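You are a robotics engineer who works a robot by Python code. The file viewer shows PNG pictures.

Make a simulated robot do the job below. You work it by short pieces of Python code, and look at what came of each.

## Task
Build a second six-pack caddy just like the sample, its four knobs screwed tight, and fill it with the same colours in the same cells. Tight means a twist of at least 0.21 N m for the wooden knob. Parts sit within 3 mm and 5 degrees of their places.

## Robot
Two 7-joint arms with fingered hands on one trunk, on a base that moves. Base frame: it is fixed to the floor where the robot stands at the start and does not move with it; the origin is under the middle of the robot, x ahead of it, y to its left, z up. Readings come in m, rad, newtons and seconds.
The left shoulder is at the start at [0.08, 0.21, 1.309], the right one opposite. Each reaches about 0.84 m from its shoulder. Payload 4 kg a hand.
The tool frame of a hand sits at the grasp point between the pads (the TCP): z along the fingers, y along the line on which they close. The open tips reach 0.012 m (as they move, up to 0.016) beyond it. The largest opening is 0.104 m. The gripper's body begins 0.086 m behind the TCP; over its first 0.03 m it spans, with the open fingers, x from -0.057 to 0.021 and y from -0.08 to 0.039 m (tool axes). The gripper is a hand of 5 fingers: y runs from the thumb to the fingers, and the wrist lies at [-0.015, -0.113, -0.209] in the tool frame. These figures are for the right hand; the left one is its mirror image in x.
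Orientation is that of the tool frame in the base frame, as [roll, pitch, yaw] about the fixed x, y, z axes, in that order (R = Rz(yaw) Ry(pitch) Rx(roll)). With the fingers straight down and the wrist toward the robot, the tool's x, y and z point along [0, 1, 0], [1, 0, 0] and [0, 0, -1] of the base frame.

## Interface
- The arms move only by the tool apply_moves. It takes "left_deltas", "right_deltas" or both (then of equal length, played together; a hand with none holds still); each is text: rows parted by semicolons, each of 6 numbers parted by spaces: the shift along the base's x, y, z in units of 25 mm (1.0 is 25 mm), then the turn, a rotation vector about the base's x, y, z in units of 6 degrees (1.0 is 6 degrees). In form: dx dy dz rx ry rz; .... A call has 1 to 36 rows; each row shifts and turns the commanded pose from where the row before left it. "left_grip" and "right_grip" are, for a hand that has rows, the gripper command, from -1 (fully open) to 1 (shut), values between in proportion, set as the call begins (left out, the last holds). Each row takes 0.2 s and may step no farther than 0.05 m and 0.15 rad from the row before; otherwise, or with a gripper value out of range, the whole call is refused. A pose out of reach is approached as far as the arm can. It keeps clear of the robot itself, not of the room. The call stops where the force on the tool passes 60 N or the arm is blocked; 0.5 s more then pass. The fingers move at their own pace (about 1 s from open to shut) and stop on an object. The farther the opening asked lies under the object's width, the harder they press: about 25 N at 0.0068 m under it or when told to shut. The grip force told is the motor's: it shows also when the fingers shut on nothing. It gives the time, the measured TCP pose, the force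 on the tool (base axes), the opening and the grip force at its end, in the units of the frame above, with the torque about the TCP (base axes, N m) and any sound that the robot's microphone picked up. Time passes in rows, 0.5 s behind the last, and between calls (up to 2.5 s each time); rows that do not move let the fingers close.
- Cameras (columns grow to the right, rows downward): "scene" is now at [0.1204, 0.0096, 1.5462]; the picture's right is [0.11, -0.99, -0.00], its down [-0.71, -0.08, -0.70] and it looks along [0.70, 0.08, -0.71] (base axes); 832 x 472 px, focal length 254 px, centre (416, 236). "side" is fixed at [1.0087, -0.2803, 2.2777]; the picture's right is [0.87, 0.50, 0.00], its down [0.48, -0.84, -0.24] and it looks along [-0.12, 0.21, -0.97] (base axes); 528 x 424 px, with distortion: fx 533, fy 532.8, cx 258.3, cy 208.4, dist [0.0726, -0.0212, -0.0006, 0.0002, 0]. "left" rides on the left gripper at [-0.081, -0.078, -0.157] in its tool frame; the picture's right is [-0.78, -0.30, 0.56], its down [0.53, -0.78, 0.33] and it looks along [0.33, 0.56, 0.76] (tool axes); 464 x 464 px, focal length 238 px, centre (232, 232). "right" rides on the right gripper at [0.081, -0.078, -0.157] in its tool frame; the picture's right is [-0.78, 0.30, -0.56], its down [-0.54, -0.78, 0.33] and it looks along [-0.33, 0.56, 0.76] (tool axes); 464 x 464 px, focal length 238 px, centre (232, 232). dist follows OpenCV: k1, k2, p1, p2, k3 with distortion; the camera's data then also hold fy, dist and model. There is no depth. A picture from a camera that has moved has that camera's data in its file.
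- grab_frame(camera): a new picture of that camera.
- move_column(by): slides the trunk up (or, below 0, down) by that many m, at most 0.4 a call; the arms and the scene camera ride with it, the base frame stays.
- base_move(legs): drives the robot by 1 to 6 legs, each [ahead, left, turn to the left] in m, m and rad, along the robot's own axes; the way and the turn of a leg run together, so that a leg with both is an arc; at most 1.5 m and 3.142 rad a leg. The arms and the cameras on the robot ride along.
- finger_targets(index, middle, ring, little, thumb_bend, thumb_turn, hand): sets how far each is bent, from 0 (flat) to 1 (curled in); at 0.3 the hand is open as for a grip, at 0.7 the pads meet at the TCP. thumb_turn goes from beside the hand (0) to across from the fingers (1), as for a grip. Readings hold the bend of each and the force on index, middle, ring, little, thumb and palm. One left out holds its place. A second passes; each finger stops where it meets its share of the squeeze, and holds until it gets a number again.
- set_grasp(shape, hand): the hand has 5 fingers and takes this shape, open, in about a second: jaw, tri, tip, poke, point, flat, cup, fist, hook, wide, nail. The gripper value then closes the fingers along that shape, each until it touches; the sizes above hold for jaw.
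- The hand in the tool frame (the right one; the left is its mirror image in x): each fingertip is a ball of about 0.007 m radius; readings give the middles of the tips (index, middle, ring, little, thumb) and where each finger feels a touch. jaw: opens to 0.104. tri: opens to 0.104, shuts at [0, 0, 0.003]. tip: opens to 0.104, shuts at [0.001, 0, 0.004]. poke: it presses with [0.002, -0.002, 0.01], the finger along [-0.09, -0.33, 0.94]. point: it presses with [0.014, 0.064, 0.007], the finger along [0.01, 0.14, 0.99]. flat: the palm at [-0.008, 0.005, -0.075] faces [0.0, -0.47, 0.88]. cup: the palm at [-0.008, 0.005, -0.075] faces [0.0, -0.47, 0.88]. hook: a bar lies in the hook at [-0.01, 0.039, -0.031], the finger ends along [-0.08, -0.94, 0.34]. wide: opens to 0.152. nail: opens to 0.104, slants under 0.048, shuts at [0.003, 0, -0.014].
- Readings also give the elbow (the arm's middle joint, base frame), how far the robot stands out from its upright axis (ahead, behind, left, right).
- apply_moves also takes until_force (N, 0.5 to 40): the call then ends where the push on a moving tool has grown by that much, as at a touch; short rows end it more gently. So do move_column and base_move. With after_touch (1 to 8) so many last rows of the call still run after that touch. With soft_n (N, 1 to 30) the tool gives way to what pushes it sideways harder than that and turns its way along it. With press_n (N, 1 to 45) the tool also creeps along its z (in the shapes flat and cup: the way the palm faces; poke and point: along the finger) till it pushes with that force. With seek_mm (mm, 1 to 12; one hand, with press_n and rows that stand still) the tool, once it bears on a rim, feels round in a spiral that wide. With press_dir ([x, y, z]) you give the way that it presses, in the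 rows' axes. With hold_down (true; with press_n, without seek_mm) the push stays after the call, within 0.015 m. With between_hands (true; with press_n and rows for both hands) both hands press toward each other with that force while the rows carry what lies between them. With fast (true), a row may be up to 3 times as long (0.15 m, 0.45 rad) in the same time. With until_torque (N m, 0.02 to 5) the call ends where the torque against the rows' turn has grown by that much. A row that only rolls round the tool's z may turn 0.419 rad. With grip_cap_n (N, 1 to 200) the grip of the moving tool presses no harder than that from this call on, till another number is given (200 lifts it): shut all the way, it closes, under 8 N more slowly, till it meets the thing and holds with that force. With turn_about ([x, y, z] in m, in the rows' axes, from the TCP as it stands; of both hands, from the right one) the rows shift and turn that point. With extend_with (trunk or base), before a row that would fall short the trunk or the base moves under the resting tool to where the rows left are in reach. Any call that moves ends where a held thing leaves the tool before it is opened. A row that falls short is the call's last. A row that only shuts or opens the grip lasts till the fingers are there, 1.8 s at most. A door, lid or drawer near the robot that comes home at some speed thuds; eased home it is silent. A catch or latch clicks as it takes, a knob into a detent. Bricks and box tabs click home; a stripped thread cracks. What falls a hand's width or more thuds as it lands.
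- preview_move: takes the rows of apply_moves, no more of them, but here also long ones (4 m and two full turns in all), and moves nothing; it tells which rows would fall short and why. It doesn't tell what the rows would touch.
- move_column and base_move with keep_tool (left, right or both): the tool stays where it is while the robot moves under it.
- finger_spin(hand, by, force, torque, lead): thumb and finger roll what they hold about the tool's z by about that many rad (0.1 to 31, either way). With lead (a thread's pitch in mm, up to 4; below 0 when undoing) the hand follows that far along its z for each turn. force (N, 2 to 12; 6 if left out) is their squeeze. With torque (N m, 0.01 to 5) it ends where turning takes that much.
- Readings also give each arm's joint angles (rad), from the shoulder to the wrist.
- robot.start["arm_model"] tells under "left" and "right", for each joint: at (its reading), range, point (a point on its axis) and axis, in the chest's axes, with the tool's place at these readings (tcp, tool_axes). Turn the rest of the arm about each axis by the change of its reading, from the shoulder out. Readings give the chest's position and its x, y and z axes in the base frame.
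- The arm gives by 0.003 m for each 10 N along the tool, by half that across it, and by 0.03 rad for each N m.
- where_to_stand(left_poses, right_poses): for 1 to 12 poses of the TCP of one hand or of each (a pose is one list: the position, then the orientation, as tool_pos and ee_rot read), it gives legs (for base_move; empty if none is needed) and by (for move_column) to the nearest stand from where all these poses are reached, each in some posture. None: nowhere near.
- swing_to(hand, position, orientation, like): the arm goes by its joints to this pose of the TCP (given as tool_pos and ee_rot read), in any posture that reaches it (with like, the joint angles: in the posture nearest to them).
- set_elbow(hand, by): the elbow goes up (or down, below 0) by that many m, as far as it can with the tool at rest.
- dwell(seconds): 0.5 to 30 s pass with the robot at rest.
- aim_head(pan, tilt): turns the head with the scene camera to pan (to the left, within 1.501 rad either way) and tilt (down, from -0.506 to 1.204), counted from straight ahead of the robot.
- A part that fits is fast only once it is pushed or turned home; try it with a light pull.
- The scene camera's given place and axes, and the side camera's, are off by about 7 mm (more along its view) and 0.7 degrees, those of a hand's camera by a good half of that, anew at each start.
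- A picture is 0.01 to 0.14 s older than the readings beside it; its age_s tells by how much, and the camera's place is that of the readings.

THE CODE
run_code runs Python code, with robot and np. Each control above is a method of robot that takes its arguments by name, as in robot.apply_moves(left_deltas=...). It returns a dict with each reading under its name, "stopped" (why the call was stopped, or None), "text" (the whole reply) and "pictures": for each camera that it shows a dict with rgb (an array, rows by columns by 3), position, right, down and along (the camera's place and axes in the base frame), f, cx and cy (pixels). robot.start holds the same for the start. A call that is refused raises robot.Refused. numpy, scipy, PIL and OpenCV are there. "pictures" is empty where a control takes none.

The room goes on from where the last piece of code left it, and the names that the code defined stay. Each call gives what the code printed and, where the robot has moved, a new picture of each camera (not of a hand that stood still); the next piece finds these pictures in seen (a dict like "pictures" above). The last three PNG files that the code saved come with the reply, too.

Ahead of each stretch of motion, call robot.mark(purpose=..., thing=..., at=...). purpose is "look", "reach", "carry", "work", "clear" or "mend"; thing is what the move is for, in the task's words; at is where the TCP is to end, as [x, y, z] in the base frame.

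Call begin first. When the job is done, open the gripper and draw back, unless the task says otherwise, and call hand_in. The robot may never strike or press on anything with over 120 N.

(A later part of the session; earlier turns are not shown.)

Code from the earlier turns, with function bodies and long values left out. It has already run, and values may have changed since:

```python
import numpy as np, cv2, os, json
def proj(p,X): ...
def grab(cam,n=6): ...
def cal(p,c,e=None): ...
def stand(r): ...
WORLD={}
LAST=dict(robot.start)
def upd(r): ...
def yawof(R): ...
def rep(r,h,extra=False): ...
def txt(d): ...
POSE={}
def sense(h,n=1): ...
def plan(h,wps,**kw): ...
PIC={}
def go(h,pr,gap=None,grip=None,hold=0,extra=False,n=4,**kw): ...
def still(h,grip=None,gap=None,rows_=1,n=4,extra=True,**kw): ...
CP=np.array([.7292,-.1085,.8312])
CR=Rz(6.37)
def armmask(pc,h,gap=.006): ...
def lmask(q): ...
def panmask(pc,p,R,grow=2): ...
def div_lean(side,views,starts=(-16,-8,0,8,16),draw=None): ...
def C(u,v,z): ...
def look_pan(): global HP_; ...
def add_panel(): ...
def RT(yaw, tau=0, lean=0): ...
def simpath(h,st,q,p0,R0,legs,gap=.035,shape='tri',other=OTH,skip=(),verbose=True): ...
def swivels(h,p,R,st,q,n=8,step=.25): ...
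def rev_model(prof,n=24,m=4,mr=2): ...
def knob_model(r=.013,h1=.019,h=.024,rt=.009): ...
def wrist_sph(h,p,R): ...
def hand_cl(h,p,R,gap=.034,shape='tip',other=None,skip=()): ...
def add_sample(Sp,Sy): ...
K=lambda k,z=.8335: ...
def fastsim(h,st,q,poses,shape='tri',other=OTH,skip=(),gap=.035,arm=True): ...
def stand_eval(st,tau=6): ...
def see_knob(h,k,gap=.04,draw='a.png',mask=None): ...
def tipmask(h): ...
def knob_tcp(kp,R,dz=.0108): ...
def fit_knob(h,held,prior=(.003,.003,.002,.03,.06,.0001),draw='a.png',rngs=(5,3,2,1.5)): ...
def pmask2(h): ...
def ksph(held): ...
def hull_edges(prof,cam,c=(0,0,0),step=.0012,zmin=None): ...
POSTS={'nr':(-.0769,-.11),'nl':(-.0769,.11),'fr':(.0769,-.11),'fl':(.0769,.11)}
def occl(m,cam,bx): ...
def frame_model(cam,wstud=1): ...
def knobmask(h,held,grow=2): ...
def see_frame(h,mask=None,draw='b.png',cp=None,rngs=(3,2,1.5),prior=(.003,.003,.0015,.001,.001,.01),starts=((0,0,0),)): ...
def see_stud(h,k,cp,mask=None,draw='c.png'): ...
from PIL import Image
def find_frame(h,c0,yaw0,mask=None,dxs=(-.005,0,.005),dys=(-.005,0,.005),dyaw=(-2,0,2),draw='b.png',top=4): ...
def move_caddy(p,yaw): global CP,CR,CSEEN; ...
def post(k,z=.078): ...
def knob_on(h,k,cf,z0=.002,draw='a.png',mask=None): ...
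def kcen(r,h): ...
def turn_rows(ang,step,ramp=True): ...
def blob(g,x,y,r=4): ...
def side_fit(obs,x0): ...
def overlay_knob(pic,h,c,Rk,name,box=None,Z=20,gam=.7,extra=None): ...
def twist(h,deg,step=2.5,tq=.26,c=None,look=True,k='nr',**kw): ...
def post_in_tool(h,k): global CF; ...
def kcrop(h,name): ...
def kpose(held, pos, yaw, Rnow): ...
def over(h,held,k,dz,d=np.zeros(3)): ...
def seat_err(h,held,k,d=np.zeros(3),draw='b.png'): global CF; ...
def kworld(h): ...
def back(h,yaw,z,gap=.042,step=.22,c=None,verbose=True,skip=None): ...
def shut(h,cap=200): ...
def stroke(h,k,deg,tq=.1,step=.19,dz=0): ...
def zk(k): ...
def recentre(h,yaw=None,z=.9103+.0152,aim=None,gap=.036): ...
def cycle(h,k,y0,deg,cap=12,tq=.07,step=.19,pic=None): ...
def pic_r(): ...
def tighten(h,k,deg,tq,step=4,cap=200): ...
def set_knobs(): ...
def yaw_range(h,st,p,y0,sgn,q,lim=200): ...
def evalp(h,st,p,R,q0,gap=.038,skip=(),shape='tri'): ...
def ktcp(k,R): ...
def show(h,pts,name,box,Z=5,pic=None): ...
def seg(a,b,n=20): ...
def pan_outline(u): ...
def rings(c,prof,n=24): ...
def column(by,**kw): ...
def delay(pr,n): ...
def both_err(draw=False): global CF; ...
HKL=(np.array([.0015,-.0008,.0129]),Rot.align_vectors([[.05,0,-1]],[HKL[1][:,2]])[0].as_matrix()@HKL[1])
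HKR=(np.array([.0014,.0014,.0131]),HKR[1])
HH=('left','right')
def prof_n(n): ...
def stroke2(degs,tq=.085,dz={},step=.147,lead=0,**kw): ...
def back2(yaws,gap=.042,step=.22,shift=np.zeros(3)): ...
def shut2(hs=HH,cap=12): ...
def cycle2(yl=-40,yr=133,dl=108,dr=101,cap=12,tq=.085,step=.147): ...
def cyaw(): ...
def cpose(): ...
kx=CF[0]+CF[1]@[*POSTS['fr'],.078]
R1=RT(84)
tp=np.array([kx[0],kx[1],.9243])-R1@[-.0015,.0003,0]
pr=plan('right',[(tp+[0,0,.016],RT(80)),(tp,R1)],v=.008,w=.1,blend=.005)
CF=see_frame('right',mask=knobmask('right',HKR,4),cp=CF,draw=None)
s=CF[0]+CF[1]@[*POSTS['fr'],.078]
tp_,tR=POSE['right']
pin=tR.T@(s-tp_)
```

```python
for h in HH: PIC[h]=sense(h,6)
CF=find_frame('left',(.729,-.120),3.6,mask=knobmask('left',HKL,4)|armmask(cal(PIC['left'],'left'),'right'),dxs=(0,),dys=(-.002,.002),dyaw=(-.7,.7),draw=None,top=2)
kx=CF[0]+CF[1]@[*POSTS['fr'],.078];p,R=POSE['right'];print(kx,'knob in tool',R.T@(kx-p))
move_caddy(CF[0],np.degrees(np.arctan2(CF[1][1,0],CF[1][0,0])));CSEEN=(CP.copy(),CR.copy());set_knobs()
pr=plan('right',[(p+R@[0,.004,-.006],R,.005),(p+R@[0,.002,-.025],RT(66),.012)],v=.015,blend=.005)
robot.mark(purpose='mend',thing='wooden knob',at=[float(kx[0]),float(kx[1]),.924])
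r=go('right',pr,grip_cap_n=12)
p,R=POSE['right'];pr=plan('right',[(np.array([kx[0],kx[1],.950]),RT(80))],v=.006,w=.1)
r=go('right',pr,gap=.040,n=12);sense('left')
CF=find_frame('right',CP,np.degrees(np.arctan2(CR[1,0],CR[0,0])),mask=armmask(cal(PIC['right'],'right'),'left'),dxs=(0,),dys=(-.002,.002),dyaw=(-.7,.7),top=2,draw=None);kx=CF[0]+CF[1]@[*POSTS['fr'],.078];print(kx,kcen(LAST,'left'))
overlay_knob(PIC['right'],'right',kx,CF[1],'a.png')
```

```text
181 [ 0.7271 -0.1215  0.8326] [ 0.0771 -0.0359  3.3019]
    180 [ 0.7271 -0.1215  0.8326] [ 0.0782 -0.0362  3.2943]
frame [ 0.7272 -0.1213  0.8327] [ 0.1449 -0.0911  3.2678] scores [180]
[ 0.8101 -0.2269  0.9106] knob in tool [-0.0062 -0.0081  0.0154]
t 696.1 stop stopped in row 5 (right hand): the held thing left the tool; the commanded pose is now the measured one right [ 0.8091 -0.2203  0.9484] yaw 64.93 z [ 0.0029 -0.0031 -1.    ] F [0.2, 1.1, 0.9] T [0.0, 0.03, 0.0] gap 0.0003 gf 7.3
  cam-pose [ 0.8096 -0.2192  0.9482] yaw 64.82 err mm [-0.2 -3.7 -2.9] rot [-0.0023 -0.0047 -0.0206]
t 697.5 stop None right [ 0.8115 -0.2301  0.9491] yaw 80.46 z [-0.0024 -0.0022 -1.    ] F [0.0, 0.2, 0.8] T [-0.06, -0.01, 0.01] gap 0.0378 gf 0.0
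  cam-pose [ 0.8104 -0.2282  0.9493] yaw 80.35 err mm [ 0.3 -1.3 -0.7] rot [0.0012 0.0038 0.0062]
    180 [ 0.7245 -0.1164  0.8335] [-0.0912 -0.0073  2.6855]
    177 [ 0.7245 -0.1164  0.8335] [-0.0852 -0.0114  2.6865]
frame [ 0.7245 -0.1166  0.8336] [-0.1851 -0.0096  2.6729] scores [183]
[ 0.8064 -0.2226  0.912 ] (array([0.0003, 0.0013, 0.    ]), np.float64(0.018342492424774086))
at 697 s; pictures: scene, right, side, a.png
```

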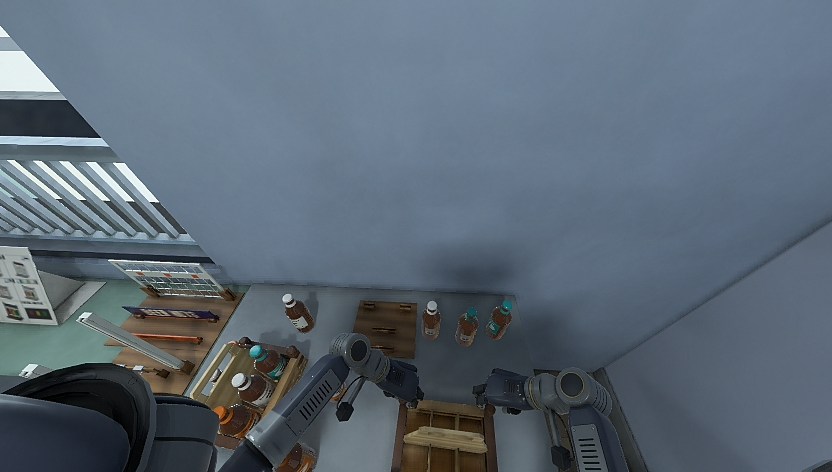

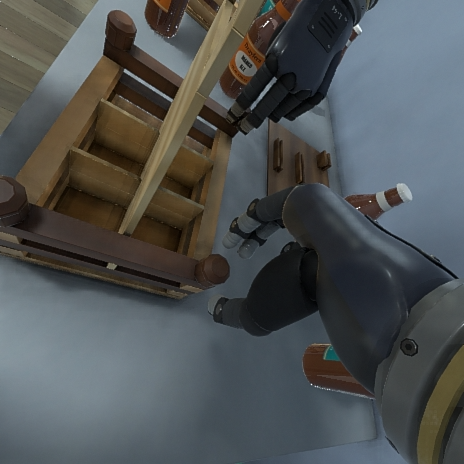

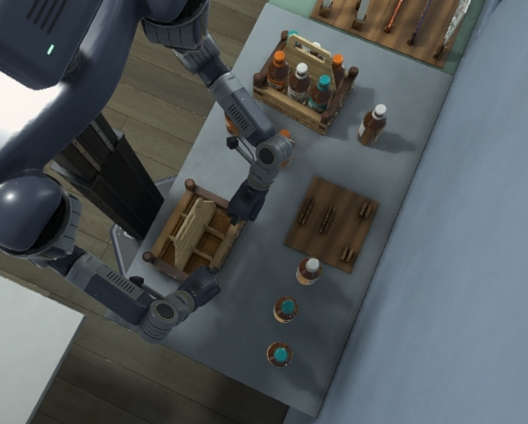

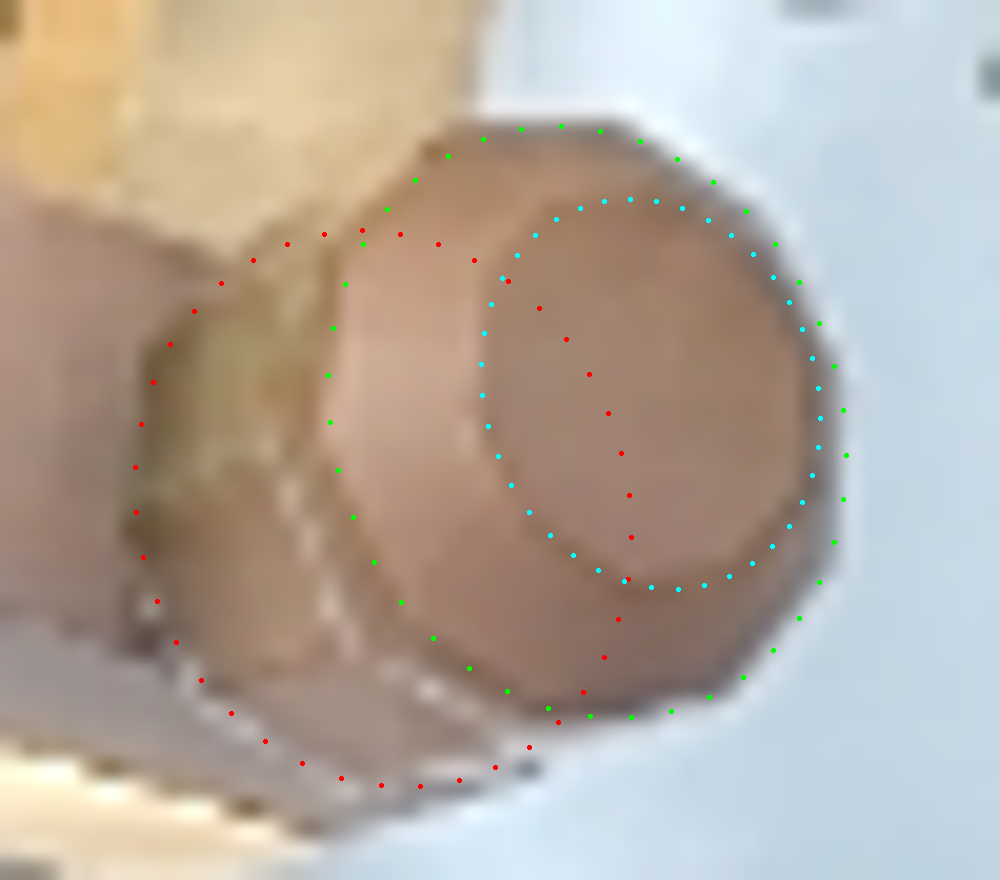

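```python
pc=cal(PIC['right'],'right');u0=proj(pc,(kx+CF[1]@[0,0,.012])[None])[0];x0,y0=int(u0[0]-25),int(u0[1]-22)
V=np.array([(620,122),(755,205),(838,365),(835,570),(730,697),(322,420),(335,245),(450,130)])/20-.5+[x0,y0]
def unproj(pc,uv,z):
    d=(np.array(pc['right'])*((uv[:,0]-pc['cx'])/pc['f'])[:,None]+np.array(pc['down'])*((uv[:,1]-pc['cy'])/pc['f'])[:,None]+np.array(pc['along']));t=(z-pc['position'][2])/d[:,2];return pc['position']+d*t[:,None]
W_=unproj(pc,V,kx[2]+.019)[:,:2];A=np.c_[2*W_,np.ones(len(W_))];s_=np.linalg.lstsq(A,(W_**2).sum(1),rcond=None)[0];cen=s_[:2];print(cen-kx[:2],np.linalg.norm(W_-cen,axis=1))
ang=np.degrees(np.arctan2(*(W_-cen).T[::-1]));print(ang,ang%36)
ph=np.degrees(np.angle(np.exp(1j*np.radians(ang*10)).mean()))/10%36;print('vertex phase',ph,'rel caddy',(ph-2.67)%36)
# thumb sits at world angle yaw+180; it is dragged clockwise, so the corner should lie just clockwise of it
for y in range(60,110,4): print(y,'corner is %.0f deg clockwise of the thumb'%((y+180-ph)%36))
```

```text
[-0.0003  0.0002] [0.0136 0.0137 0.0135 0.0138 0.0138 0.0133 0.014  0.0138]
[  96.6615   63.8625   28.7668  -11.5823  -46.534  -159.0347  168.2764  134.2796] [24.6615 27.8625 28.7668 24.4177 25.466  20.9653 24.2764 26.2796]
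vertex phase 25.355498666657503 rel caddy 22.6854986666575
60 corner is 35 deg clockwise of the thumb
64 corner is 3 deg clockwise of the thumb
68 corner is 7 deg clockwise of the thumb
72 corner is 11 deg clockwise of the thumb
76 corner is 15 deg clockwise of the thumb
80 corner is 19 deg clockwise of the thumb
84 corner is 23 deg clockwise of the thumb
88 corner is 27 deg clockwise of the thumb
92 corner is 31 deg clockwise of the thumb
96 corner is 35 deg clockwise of the thumb
100 corner is 3 deg clockwise of the thumb
104 corner is 7 deg clockwise of the thumb
108 corner is 11 deg clockwise of the thumb
at 697 s; pictures: none, as the robot has not moved
```

```python
PH0=22.7;KREFfr=PIC['right']
R1=RT(73);tp=np.array([kx[0]-.0003,kx[1]+.0002,.9103+.0155])-R1@[.0008,.0003,0]+[.0002,-.0006,-.0003]
pr=plan('right',[(tp+[0,0,.017],RT(75)),(tp,R1)],v=.007,w=.1,blend=.004)
r=go('right',pr,until_force=5,n=8)
CF=see_frame('right',mask=knobmask('right',HKR,4),cp=CF,draw=None);s=CF[0]+CF[1]@[*POSTS['fr'],.078];tp_,tR=POSE['right'];pin=tR.T@(s-tp_);print('post in tool',pin)
overlay_knob(PIC['right'],'right',s,CF[1],'a.png')
```

```text
t 699.0 stop None right [ 0.8064 -0.2221  0.924 ] yaw 73.01 z [ 0.0008  0.0025 -1.    ] F [0.2, 0.4, 0.6] T [-0.02, 0.02, 0.06] gap 0.0379 gf 0.0
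  cam-pose [ 0.8067 -0.2238  0.9256] yaw 73.09 err mm [-0.2 -0.3  0.1] rot [ 0.0003 -0.0018  0.0015]
frame [ 0.7248 -0.1178  0.833 ] [-0.2839 -0.1053  2.6352] scores [144]
post in tool [ 0.0002 -0.      0.0139]
at 699 s; pictures: scene, right, side, a.png
```

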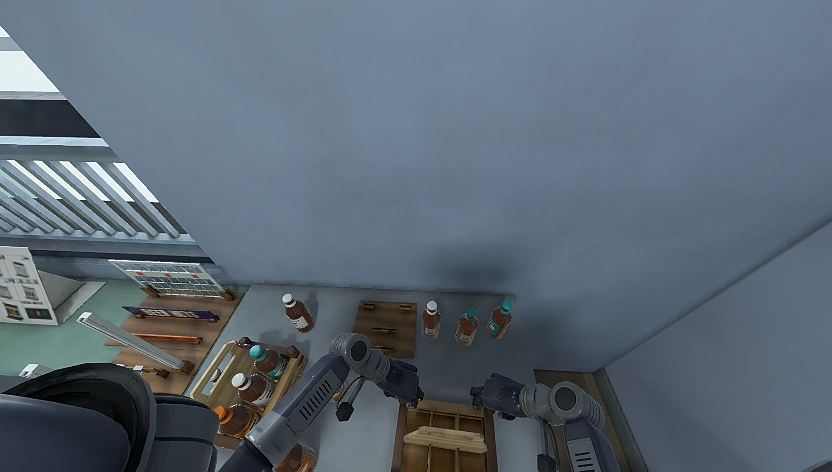

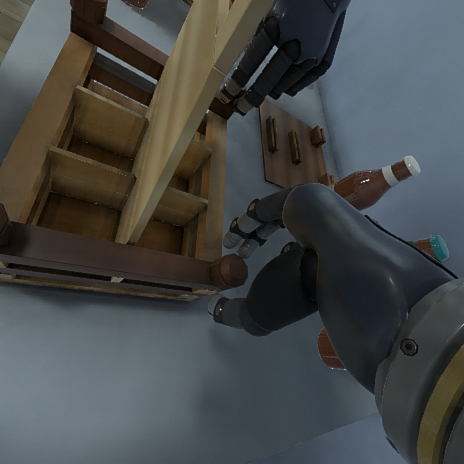

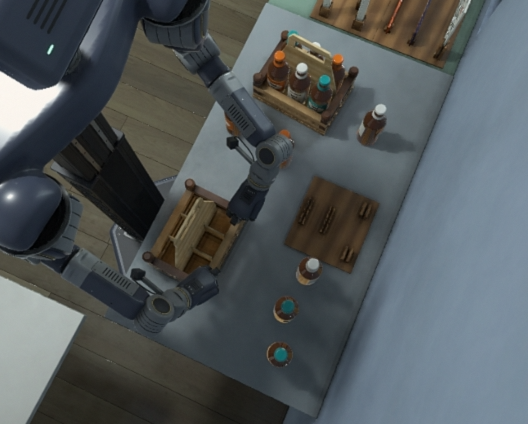

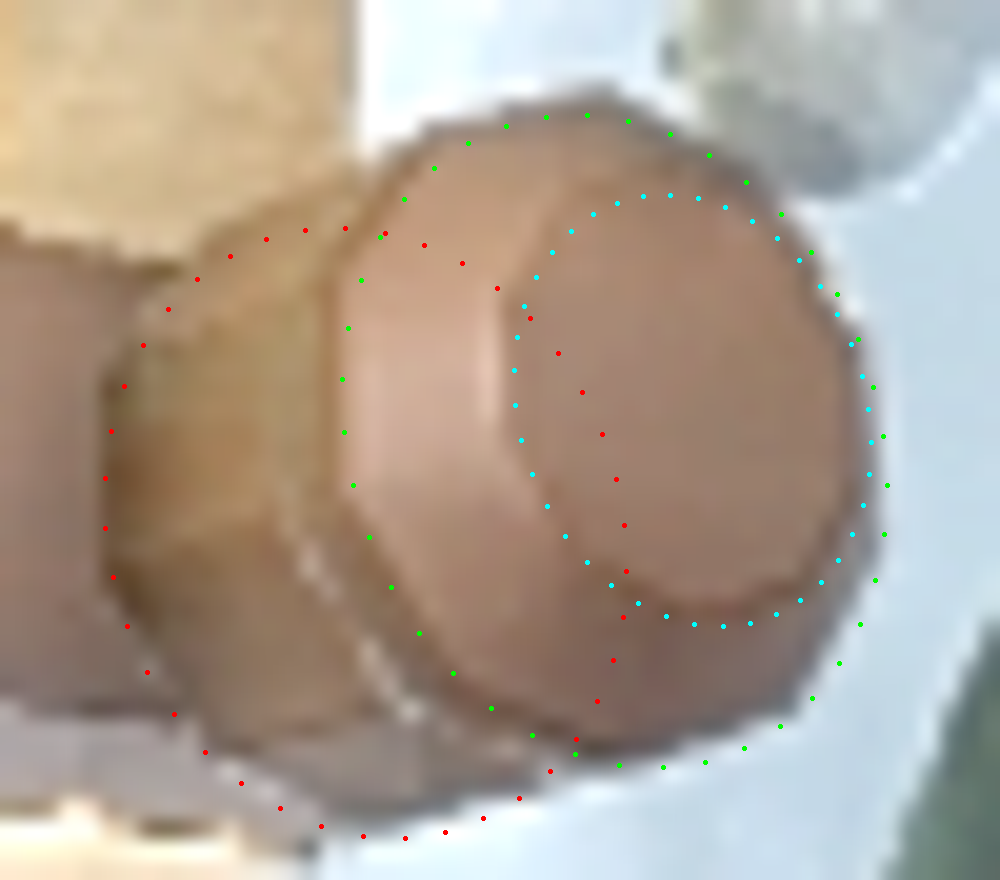

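```python
r,ok=shut2(('right',),cap=14);c=kcen(r,'right')[0]
if abs(c[0]-.0004)<.0022:
    robot.mark(purpose='work',thing='wooden knob',at=[float(x) for x in POSE['right'][0]])
    r=tighten('right','fr',32,.32,step=8);kcrop('right','b.png');print('   left',np.round(kcen(LAST,'left')[0]*1e3,1),LAST['left_ft_force'],LAST['left_torque'])
    c,rad=kcen(r,'right')
    if .016<rad<.02 and abs(c[0])<.006:
        r=still('right',gap=.040,n=12)
        CF=find_frame('right',CP,2.6,mask=knobmask('right',HKR,5),dxs=(-.002,.002),dys=(0,.004),dyaw=(-.7,.7),top=2,draw=None);s=CF[0]+CF[1]@[*POSTS['fr'],.078];print(s)
        overlay_knob(PIC['right'],'right',s,CF[1],'a.png')
```

```text
shut t 700.1 None | right cen [-2.1  0.2] rad 0.0191 F [0.4, 0.2, 0.0]
at 700 s; pictures: scene, right, side
```

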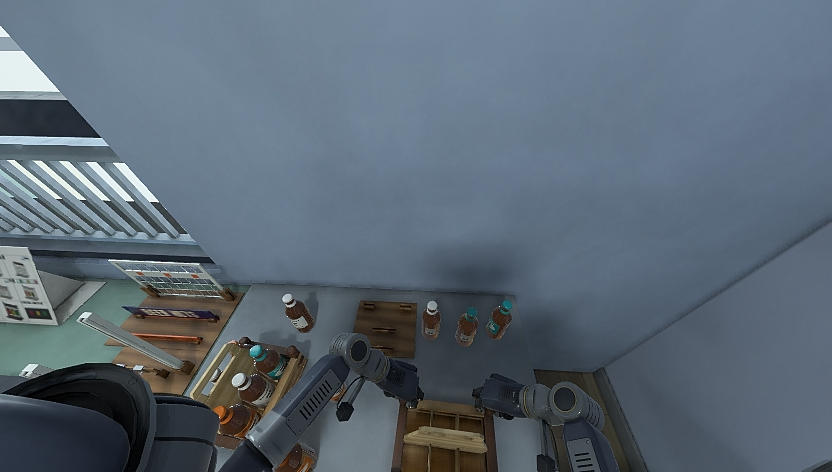

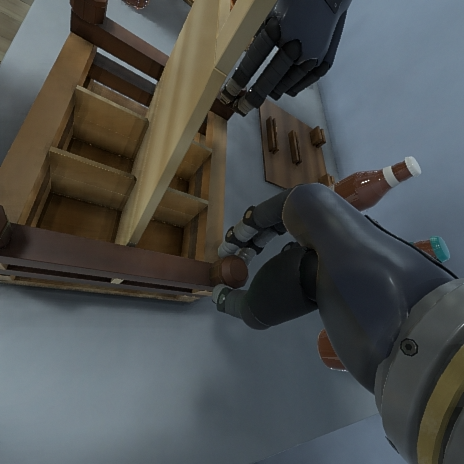

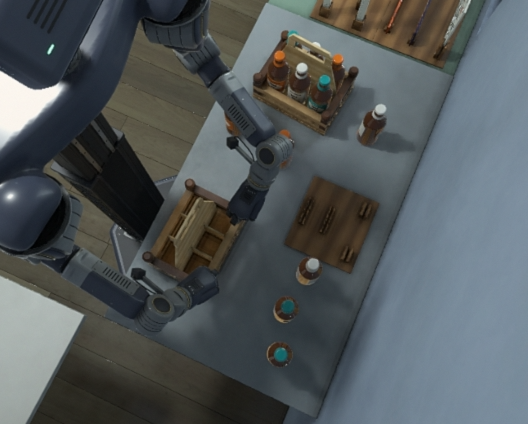

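```python
PIC['right']=sense('right',10);print(LAST['right_fingertips'],LAST['right_finger forces'],LAST['right_touch'])
CF=see_frame('right',mask=knobmask('right',HKR,4),cp=CF,draw=None);s=CF[0]+CF[1]@[*POSTS['fr'],.078];tp_,tR=POSE['right'];pin=tR.T@(s-tp_);print('post in tool',pin)
overlay_knob(PIC['right'],'right',s,CF[1],'a.png')
```

```text
[[0.0091, 0.0157, 0.0044], [-0.0093, 0.0179, 0.004], [-0.0255, -0.0076, -0.056], [-0.0362, -0.0085, -0.0619], [-0.0001, -0.0188, 0.0039]] [3.7, 2.1, 0.0, 0.1, 5.8, 0.0] [[0.0057, 0.0123, 0.0037], [-0.0059, 0.0134, 0.0039], None, None, [0.0, -0.0136, 0.0022]]
frame [ 0.7235 -0.1168  0.8341] [-0.3384 -0.1663  2.6147] scores [141]
post in tool [-0.0002 -0.0012  0.0132]
at 700 s; pictures: a.png
```

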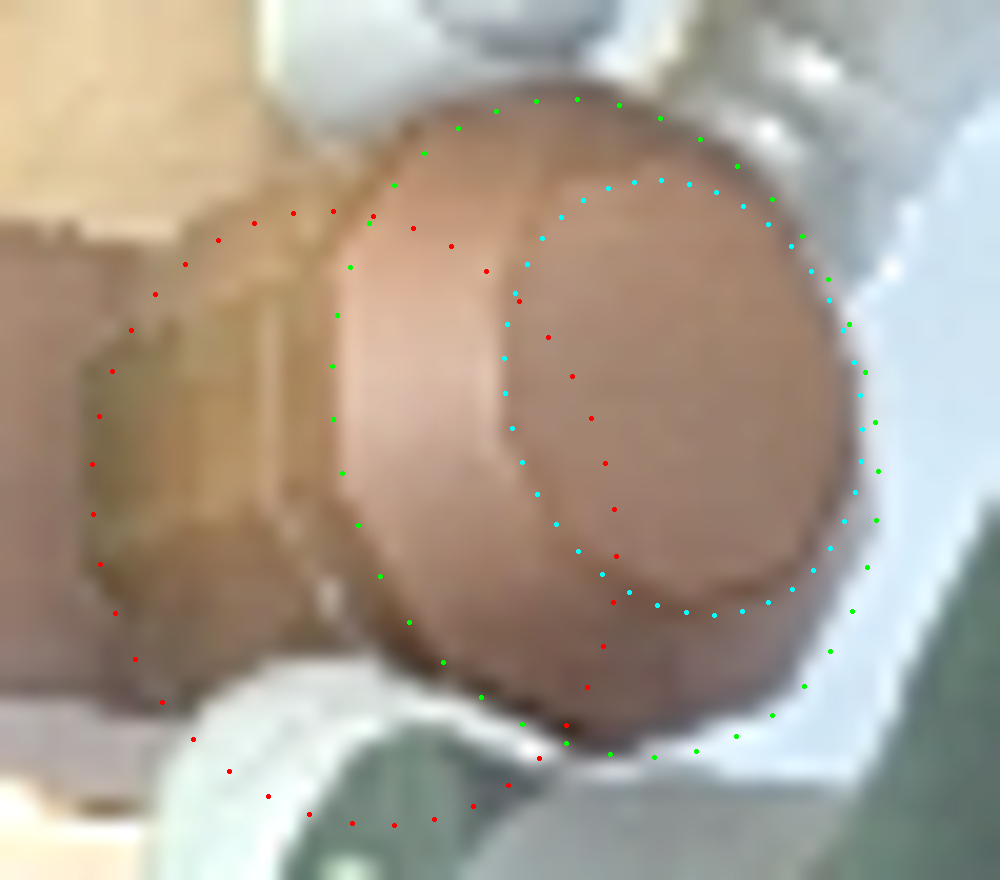

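```python
_kcen=kcen
robot.mark(purpose='work',thing='wooden knob',at=[float(x) for x in POSE['right'][0]])
d=np.vstack([np.zeros((2,6)),turn_rows(np.radians(-32),np.radians(8),ramp=False)])
r=upd(robot.apply_moves(right_deltas=txt(d),right_grip=1,grip_cap_n=200,until_torque=.32));rep(r,'right',True);c,rad=kcen(r,'right');print(c,rad,r['left_ft_force'],[ (k,r[k]) for k in r if 'sound' in k or 'heard' in k])
Image.fromarray(np.asarray(r['pictures']['right']['rgb']).astype(np.uint8)[220:340,170:290]).resize((720,720),Image.LANCZOS).save('b.png')
if .016<rad<.02 and abs(c[0])<.006:
    r=still('right',gap=.040,n=12)
    CF=find_frame('right',CP,2.6,mask=knobmask('right',HKR,5),dxs=(-.002,.002),dys=(0,.004),dyaw=(-.7,.7),top=2,draw=None);s=CF[0]+CF[1]@[*POSTS['fr'],.078];print(s)
    overlay_knob(PIC['right'],'right',s,CF[1],'a.png')
```

```text
t 701.8 stop None right [ 0.8072 -0.2222  0.9255] yaw 41.32 z [-0.002  -0.0031 -1.    ] F [0.0, 2.1, -0.4] T [0.16, -0.02, 0.23] gap 0.014 gf 25.1
  q [-0.086, -0.572, 0.138, 1.799, 0.663, -0.813, -1.047] elbow [0.4418, -0.307, 1.216] chest [0.5303, -0.0794, 1.4574] ff [17.0, 11.1, 0.0, 0.0, 26.8, 0.0] tips [[0.011, 0.0125, 0.0044], [-0.0081, 0.0181, 0.003], [-0.0265, -0.0052, -0.0645], [-0.0369, -0.0064, -0.0705], [-0.008, -0.0152, 0.0013]]
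[-0.0026  0.0015  0.    ] 0.01751750723831188 [2.2, -1.6, 0.8] []
Traceback (most recent call last):
  File "code268", line 6, in <module>
    Image.fromarray(np.asarray(r['pictures']['right']['rgb']).astype(np.uint8)[220:340,170:290]).resize((720,720),Image.LANCZOS).save('b.png')
                               ~~~~~~~~~~~~~^^^^^^^^^
KeyError: 'right'
at 702 s; pictures: scene, right, side
```

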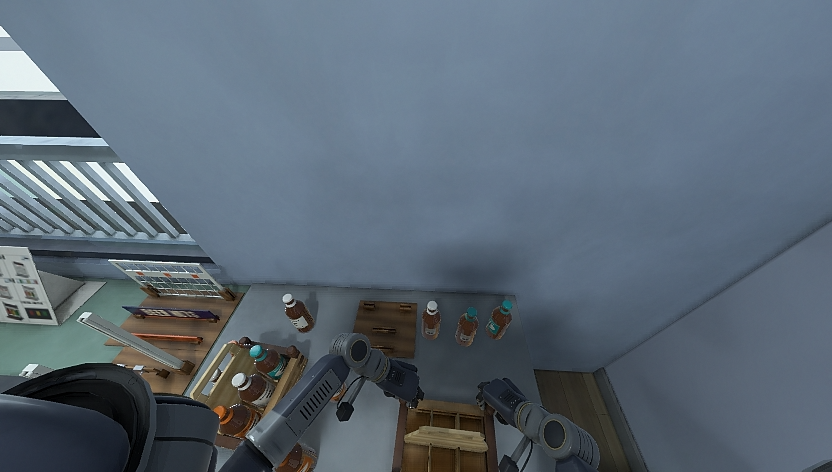

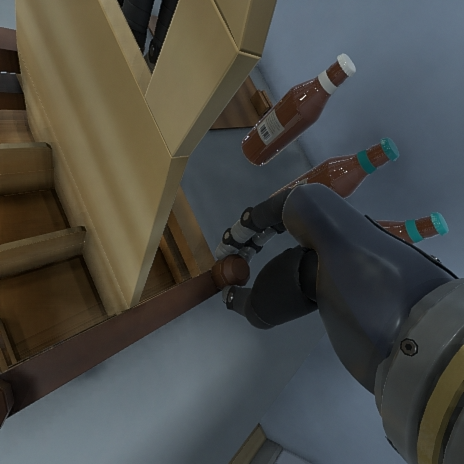

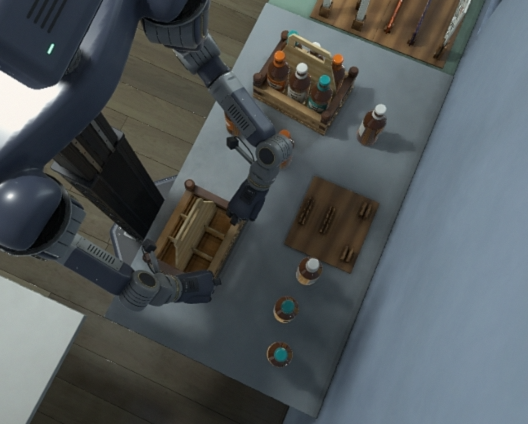

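```python
POSE.clear();PIC['right']=sense('right',12);PIC['left']=sense('left',8)
CFl=find_frame('left',CP,2.6,mask=knobmask('left',HKL,4)|armmask(cal(PIC['left'],'left'),'right'),dxs=(-.002,0),dys=(0,.003),dyaw=(-.7,.7),draw=None,top=2)
CF=find_frame('right',CFl[0],np.degrees(np.arctan2(CFl[1][1,0],CFl[1][0,0])),mask=knobmask('right',HKR,5),dxs=(-.002,0),dys=(0,.002),dyaw=(0,),top=2,draw=None);s=CF[0]+CF[1]@[*POSTS['fr'],.078];print(s,POSE['right'][1].T@(s-POSE['right'][0]))
overlay_knob(PIC['right'],'right',s,CF[1],'a.png');kcrop('right','b.png')
```

```text
184 [ 0.7253 -0.1174  0.8324] [ 0.0784 -0.0367  3.3068]
    184 [ 0.7253 -0.1175  0.8324] [ 0.0696 -0.0326  3.3194]
frame [ 0.7254 -0.1174  0.8325] [ 0.1322 -0.0851  3.2886] scores [182]
    40 [ 0.7266 -0.1166  0.834 ] [-0.0145  0.0014  3.1902]
    40 [ 0.7266 -0.1166  0.834 ] [-0.0144  0.0014  3.1859]
frame [ 0.7266 -0.1166  0.8342] [-0.0248  0.0067  3.2017] scores [40]
[ 0.8095 -0.2221  0.9122] [-0.0015  0.0011  0.0131]
at 702 s; pictures: a.png, b.png
```

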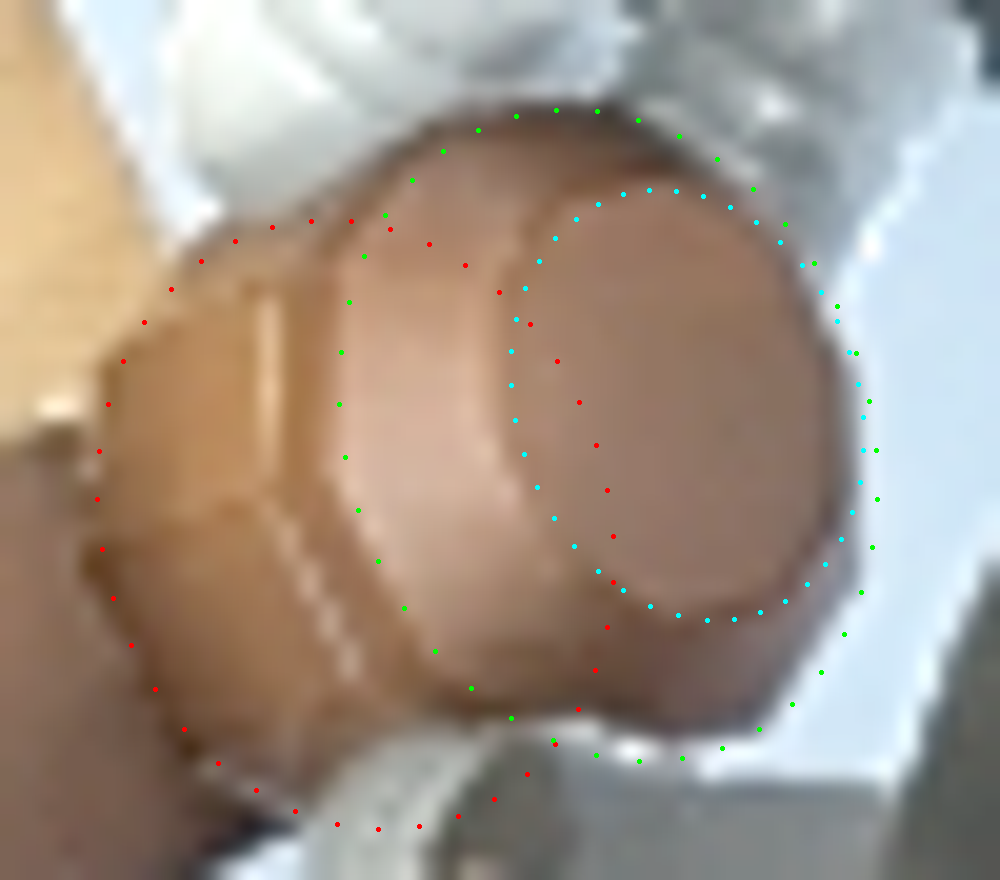

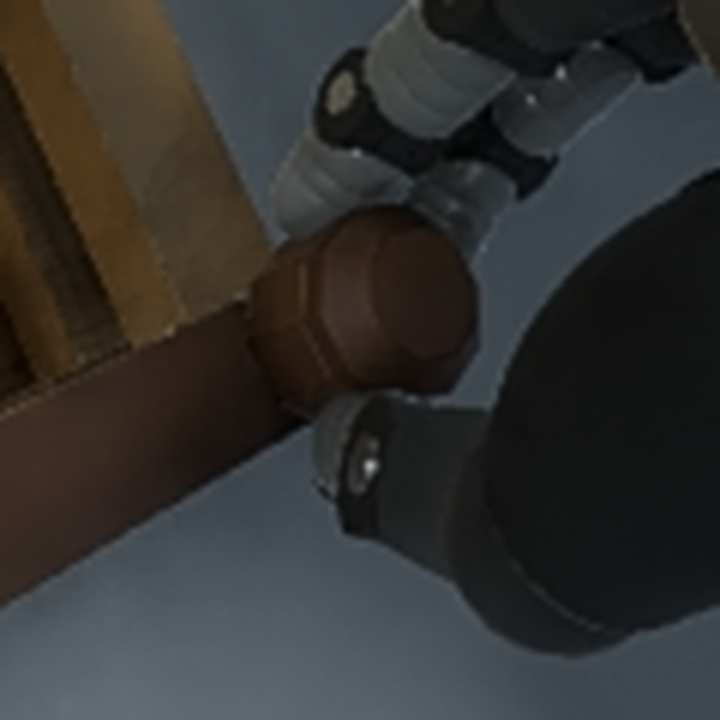

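```python
import inspect
r=sense('right',3); 
print(LAST['text'][:3000])
```

```text
t: 701.8
left_tool_pos: [0.7968, -0.0018, 0.9261]
left_ee_rot: [3.134, 0.003, -0.096]
left_ft_force: [2.2, -1.6, 0.8]
left_torque: [-0.01, -0.02, -0.07]
left_finger_gap: 0.0217
left_grip_force: 11.9
left_shape: tri
left_bend: [0.63, 0.63, 1.0, 1.0, 0.62, 1.0]
left_finger forces: [6.9, 5.7, 0.0, 0.0, 9.9, 0.0]
left_fingertips: [[-0.0089, 0.0172, 0.0033], [0.0097, 0.0171, 0.004], [0.0259, -0.0047, -0.0654], [0.0373, -0.005, -0.0714], [0.0006, -0.017, 0.0021]]
left_touch: [[-0.0065, 0.0131, 0.0027], [0.0066, 0.012, 0.0033], -, -, [-0.0004, -0.0122, 0.0021]]
left_joint angles: [-1.234, -0.304, 0.792, 1.583, 0.885, -1.248, -1.473]
left_elbow: [0.5464, 0.2223, 1.1744]
right_tool_pos: [0.8072, -0.2222, 0.9255]
right_ee_rot: [-3.138, 0.001, 2.292]
right_ft_force: [0.0, 2.1, -0.4]
right_torque: [0.16, -0.02, 0.23]
right_finger_gap: 0.014
right_grip_force: 25.1
right_shape: tri
right_bend: [0.64, 0.62, 1.0, 1.0, 0.63, 1.0]
right_finger forces: [17.0, 11.1, 0.0, 0.0, 26.8, 0.0]
right_fingertips: [[0.011, 0.0125, 0.0044], [-0.0081, 0.0181, 0.003], [-0.0265, -0.0052, -0.0645], [-0.0369, -0.0064, -0.0705], [-0.008, -0.0152, 0.0013]]
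right_touch: [[0.0093, 0.0099, 0.0041], [-0.0075, 0.0141, 0.0033], -, -, [-0.0067, -0.0119, 0.0013]]
right_joint angles: [-0.086, -0.572, 0.138, 1.799, 0.663, -0.813, -1.047]
right_elbow: [0.4418, -0.307, 1.216]
right joints allow a turn about the tool's z of: [0.524, -1.92]
trunk travel left (down, up): [-0.832, 0.008]
robot x, y, heading: [0.5307, -0.0817, 0.045]
stands out: [0.348, 0.27, 0.371, 0.295]
chest position: [0.5303, -0.0794, 1.4574]
chest axes: [[0.9989, 0.0478, -0.0009], [-0.0478, 0.9989, -0.0001], [0.0009, 0.0002, 1.0]]
head pan, tilt: [0.112, 0.791]
at 702 s; pictures: none, as the robot has not moved
```

```python
for h in HH: PIC[h]=sense(h,4)
ps=grab('scene',2); Image.fromarray(np.asarray(ps['rgb']).astype(np.uint8)).resize((1664,944),Image.BICUBIC).save('scene.png')
Image.fromarray(np.asarray(PIC['right']['rgb']).astype(np.uint8)).resize((928,928),Image.BICUBIC).save('r.png')
Image.fromarray(np.asarray(PIC['left']['rgb']).astype(np.uint8)).resize((928,928),Image.BICUBIC).save('l.png')
print(CP,CR, WORLD.keys() if hasattr(WORLD,'keys') else WORLD)
```

```text
[ 0.7272 -0.1213  0.8323] [[ 0.9984 -0.057   0.    ]
 [ 0.057   0.9984  0.    ]
 [ 0.      0.      1.    ]] dict_keys(['W1', 'W2', 'T1', 'T2', 'O1', 'O2', 'sb00', 'sb01', 'sb10', 'sb11', 'sb20', 'sb21', 'sample', 'samplepan', 'wall', 'Pnl', 'Pnr', 'Pfl', 'Pfr', 'snack', 'sl0', 'sl1', 'sl2', 'sl3', 'sl4', 'sl5', 'd1', 'd2', 'rack', 'pan0', 'pan1', 'pan2', 'pan3', 'pan4', 'pan5', 'ears', 'sl6', 'sam_s0', 'sam_k00', 'sam_k01', 'sam_s1', 'sam_k10', 'sam_k11', 'samplepan2', 'sl7', 'Knr', 'Knl', 'Kfl', 'Kfr'])
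at 702 s; pictures: scene.png, r.png, l.png
```

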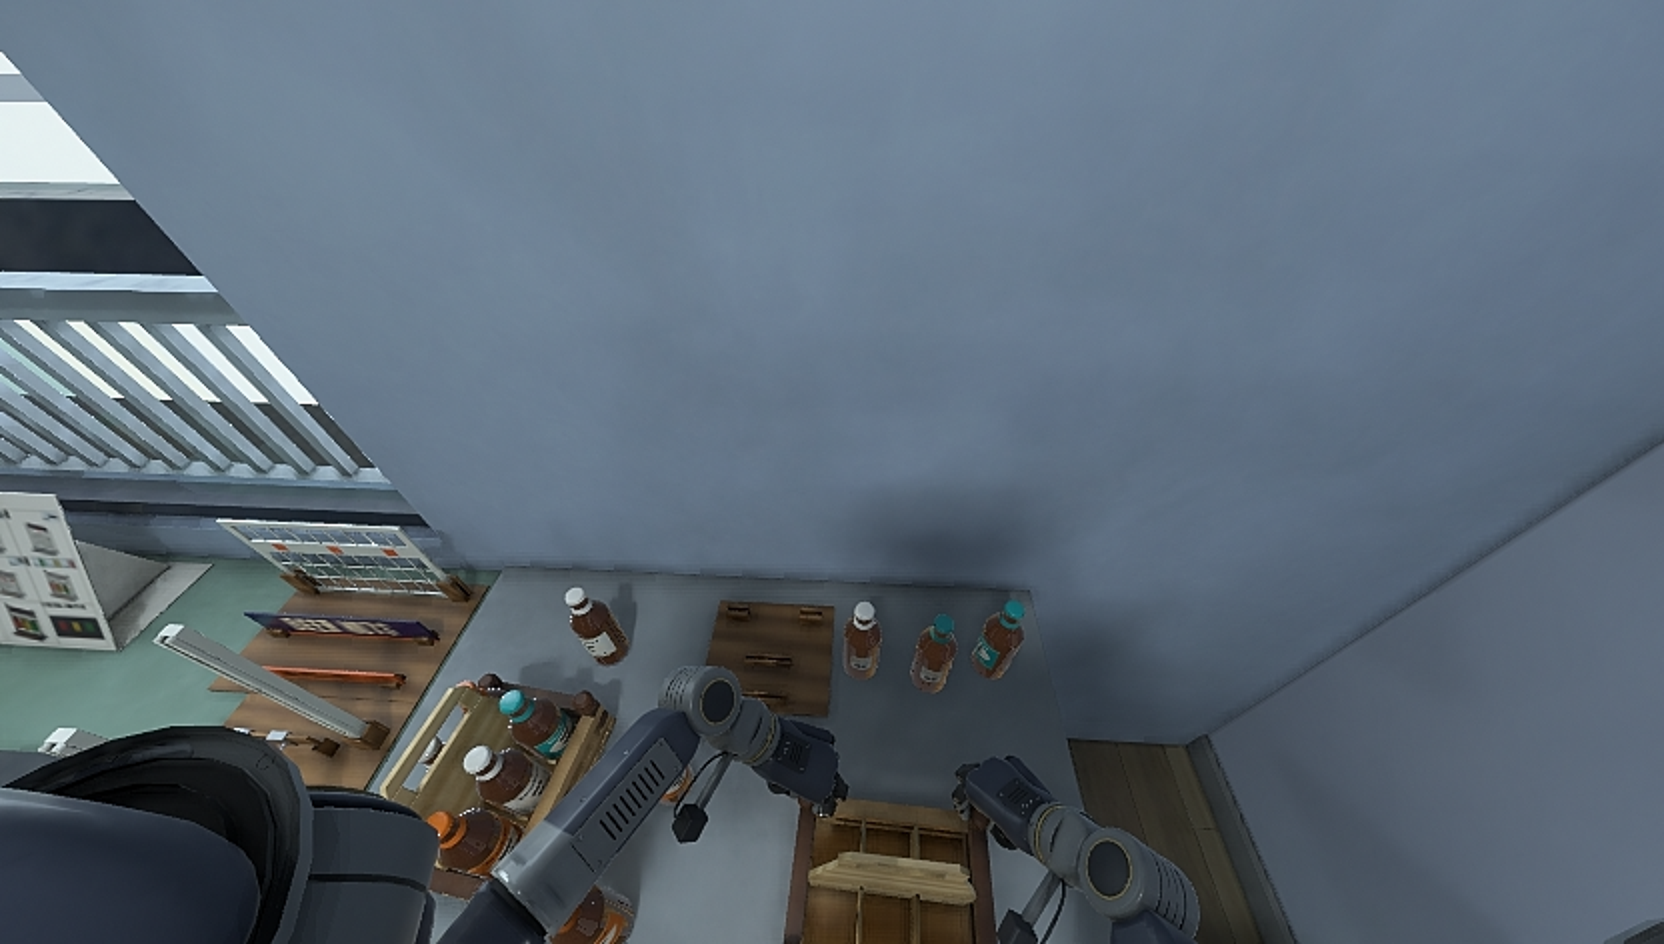

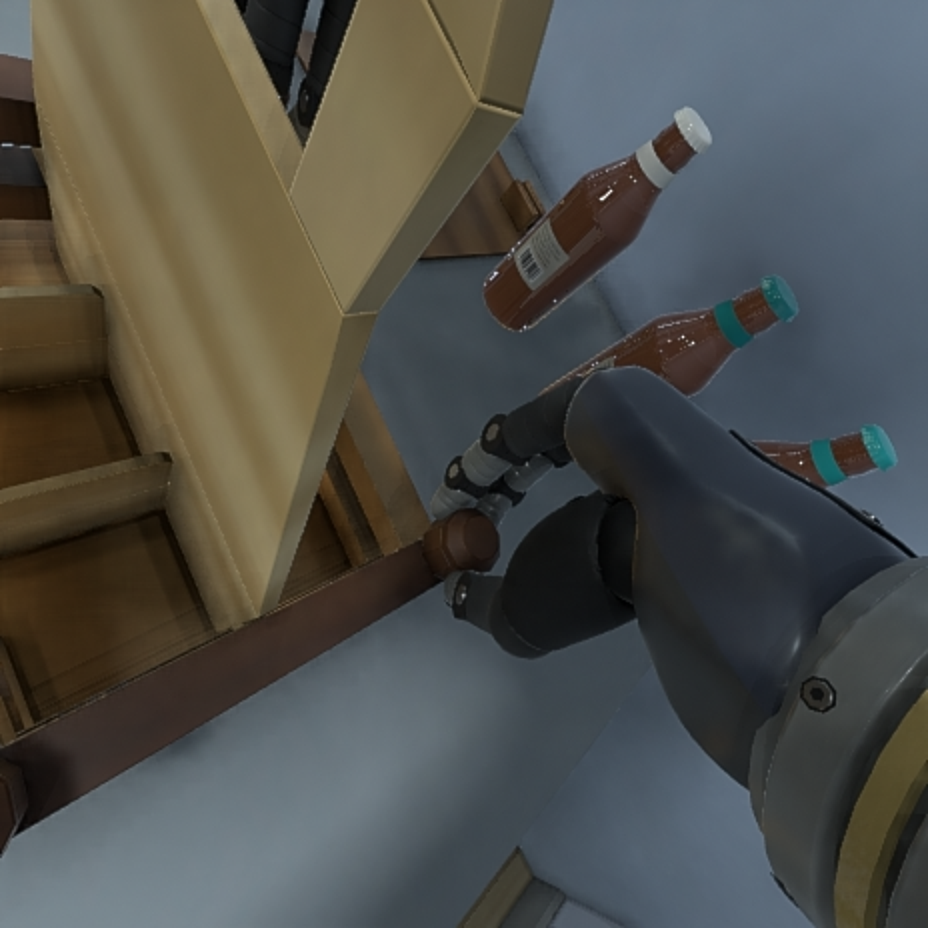

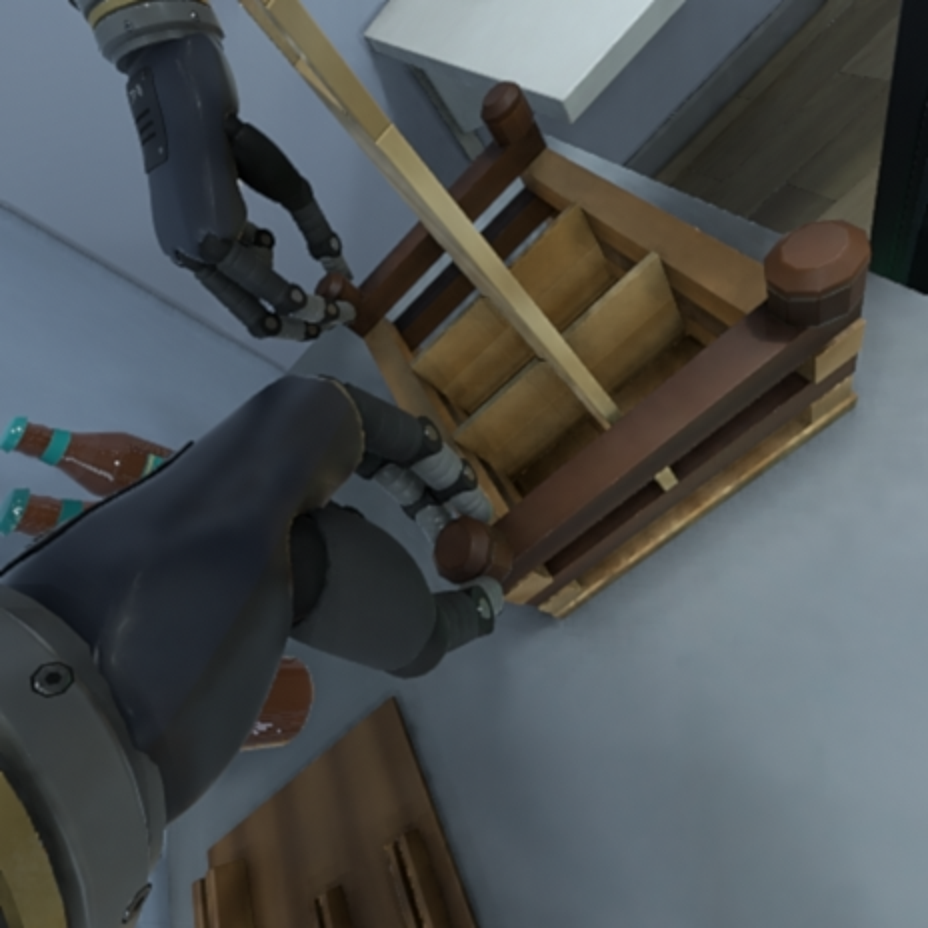

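```python
move_caddy(CFl[0] if isinstance(CFl,(tuple,list)) else np.array([.7254,-.1174]),3.3);CSEEN=(CP.copy(),CR.copy());set_knobs()
print(CP,yawof.__doc__)
PB=PIC['right'];POSEB=POSE['right']
robot.mark(purpose='work',thing='far right knob',at=[float(x) for x in POSE['right'][0]])
r=upd(robot.finger_targets(index=.72,middle=.72,thumb_bend=.72,thumb_turn=.95,hand='right'))
print(r['text'][:1800])
POSE.clear()
for h in HH: PIC[h]=sense(h,4)
```

```text
[ 0.7254 -0.1174  0.8323] None
t: 703.1
left_tool_pos: [0.7965, -0.0014, 0.9261]
left_ee_rot: [3.134, 0.003, -0.096]
left_ft_force: [1.8, -1.4, -0.1]
left_mean force: [0.47, -0.68, 0.74]
left_torque: [-0.01, -0.01, -0.07]
left_finger_gap: 0.0217
left_grip_force: 11.5
left_shape: tri
left_bend: [0.63, 0.63, 1.0, 1.0, 0.62, 1.0]
left_finger forces: [6.9, 5.4, 0.0, 0.0, 10.5, 0.1]
left_fingertips: [[-0.0089, 0.0172, 0.0033], [0.0097, 0.0171, 0.004], [0.0259, -0.0047, -0.0654], [0.0373, -0.005, -0.0714], [0.0006, -0.017, 0.0021]]
left_touch: [[-0.0077, 0.0126, 0.0031], [0.0071, 0.012, 0.0039], -, -, [-0.0006, -0.0123, 0.0015]]
left_joint angles: [-1.234, -0.305, 0.792, 1.583, 0.885, -1.248, -1.475]
left_elbow: [0.5464, 0.2223, 1.1744]
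right_tool_pos: [0.8071, -0.2231, 0.9266]
right_ee_rot: [3.141, 0.003, 2.285]
right_ft_force: [-1.5, 1.2, 2.8]
right_mean force: [-0.21, -0.1, 1.73]
right_torque: [-0.02, -0.01, 0.07]
right_finger_gap: 0.0174
right_grip_force: 9.9
right_shape: fingers
right_bend: [0.61, 0.63, 1.0, 1.0, 0.22, 0.98]
right_finger forces: [7.4, 3.0, 0.0, 0.1, 9.2, 0.0]
right_fingertips: [[0.0065, 0.0153, 0.0053], [-0.0141, 0.0126, 0.0077], [-0.0265, -0.0052, -0.0645], [-0.0369, -0.0064, -0.0705], [0.0091, -0.0173, 0.0068]]
right_touch: [[0.0047, 0.0115, 0.0061], [-0.0095, 0.0093, 0.0072], -, -, [0.0072, -0.0121, 0.0037]]
right_joint angles: [-0.08, -0.574, 0.133, 1.808, 0.654, -0.812, -1.037]
right_elbow: [0.4378, -0.3069, 1.2176]
trunk travel left (down, up): [-0.832, 0.008]
robot x, y, heading: [0.5307, -0.0817, 0.045]
stands out: [0.348, 0.27, 0.371, 0.293]
chest position: [0.5298, -0.0794, 1.4575]
chest axes: [[0.9989, 0.0478, -0.0006], [-0.0478, 0.9989, -0.0001], [0.0006, 0.0002, 1.0]]
head pan, tilt: [0.112, 0.791]
at 703 s; pictures: scene, right, side
```

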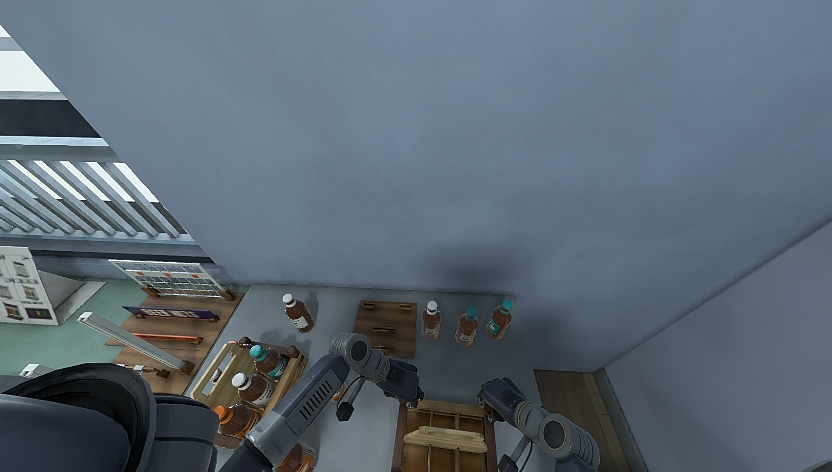

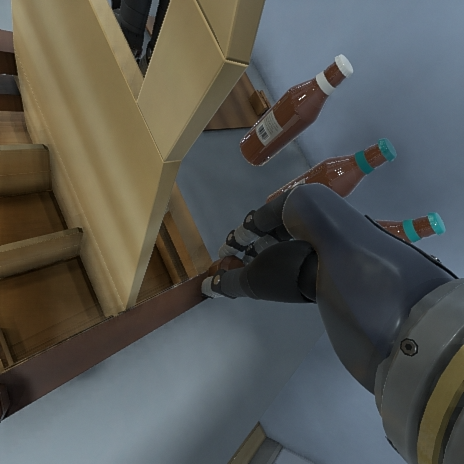

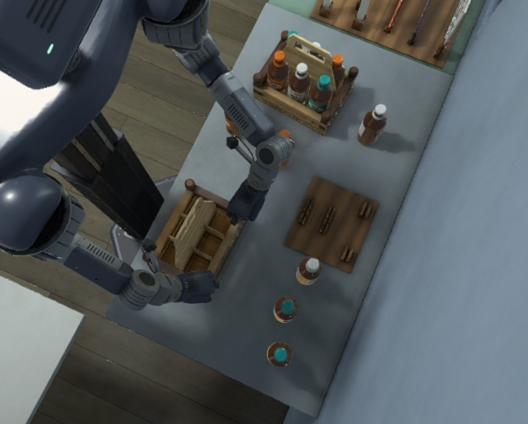

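```python
p0,R0=POSE['right'];print(p0,yawof(R0),post('fr',.9255),kworld('right'))
for y in (70,66,60,50,40,36,33):
    R=RT(y);tp=post('fr',.9255)-R@np.array([-.0025,0,0])
    print(y,evalp('right',stand(LAST),tp,R,np.array(LAST['right_joint angles']),gap=.104,skip=('Kfr','Pfr'),shape='jaw')[:3])
```

```text
[ 0.8067 -0.2209  0.9266] 40.89460536356448 [ 0.8085 -0.2227  1.7578] [ 0.8065 -0.2233  0.9226]
70 (0.217, 0.02, [(0.297, 'wall', 'wrist'), (0.385, 'pan5', 'upper'), (0.434, 'pan4', 'upper')])
66 (0.216, 0.02, [(0.306, 'wall', 'wrist'), (0.385, 'pan5', 'upper'), (0.434, 'pan4', 'upper')])
60 (0.217, 0.02, [(0.319, 'wall', 'wrist'), (0.385, 'pan5', 'upper'), (0.434, 'pan4', 'upper')])
50 (0.223, 0.02, [(0.32, 'wall', 'f3'), (0.386, 'pan5', 'upper'), (0.435, 'pan4', 'upper')])
40 (0.234, 0.02, [(0.319, 'wall', 'f3'), (0.387, 'pan5', 'upper'), (0.436, 'pan4', 'upper')])
36 (0.239, 0.02, [(0.319, 'wall', 'f3'), (0.387, 'pan5', 'upper'), (0.436, 'pan4', 'upper')])
33 (0.244, 0.02, [(0.32, 'wall', 'f3'), (0.388, 'pan5', 'upper'), (0.436, 'pan4', 'upper')])
at 703 s; pictures: none, as the robot has not moved
```

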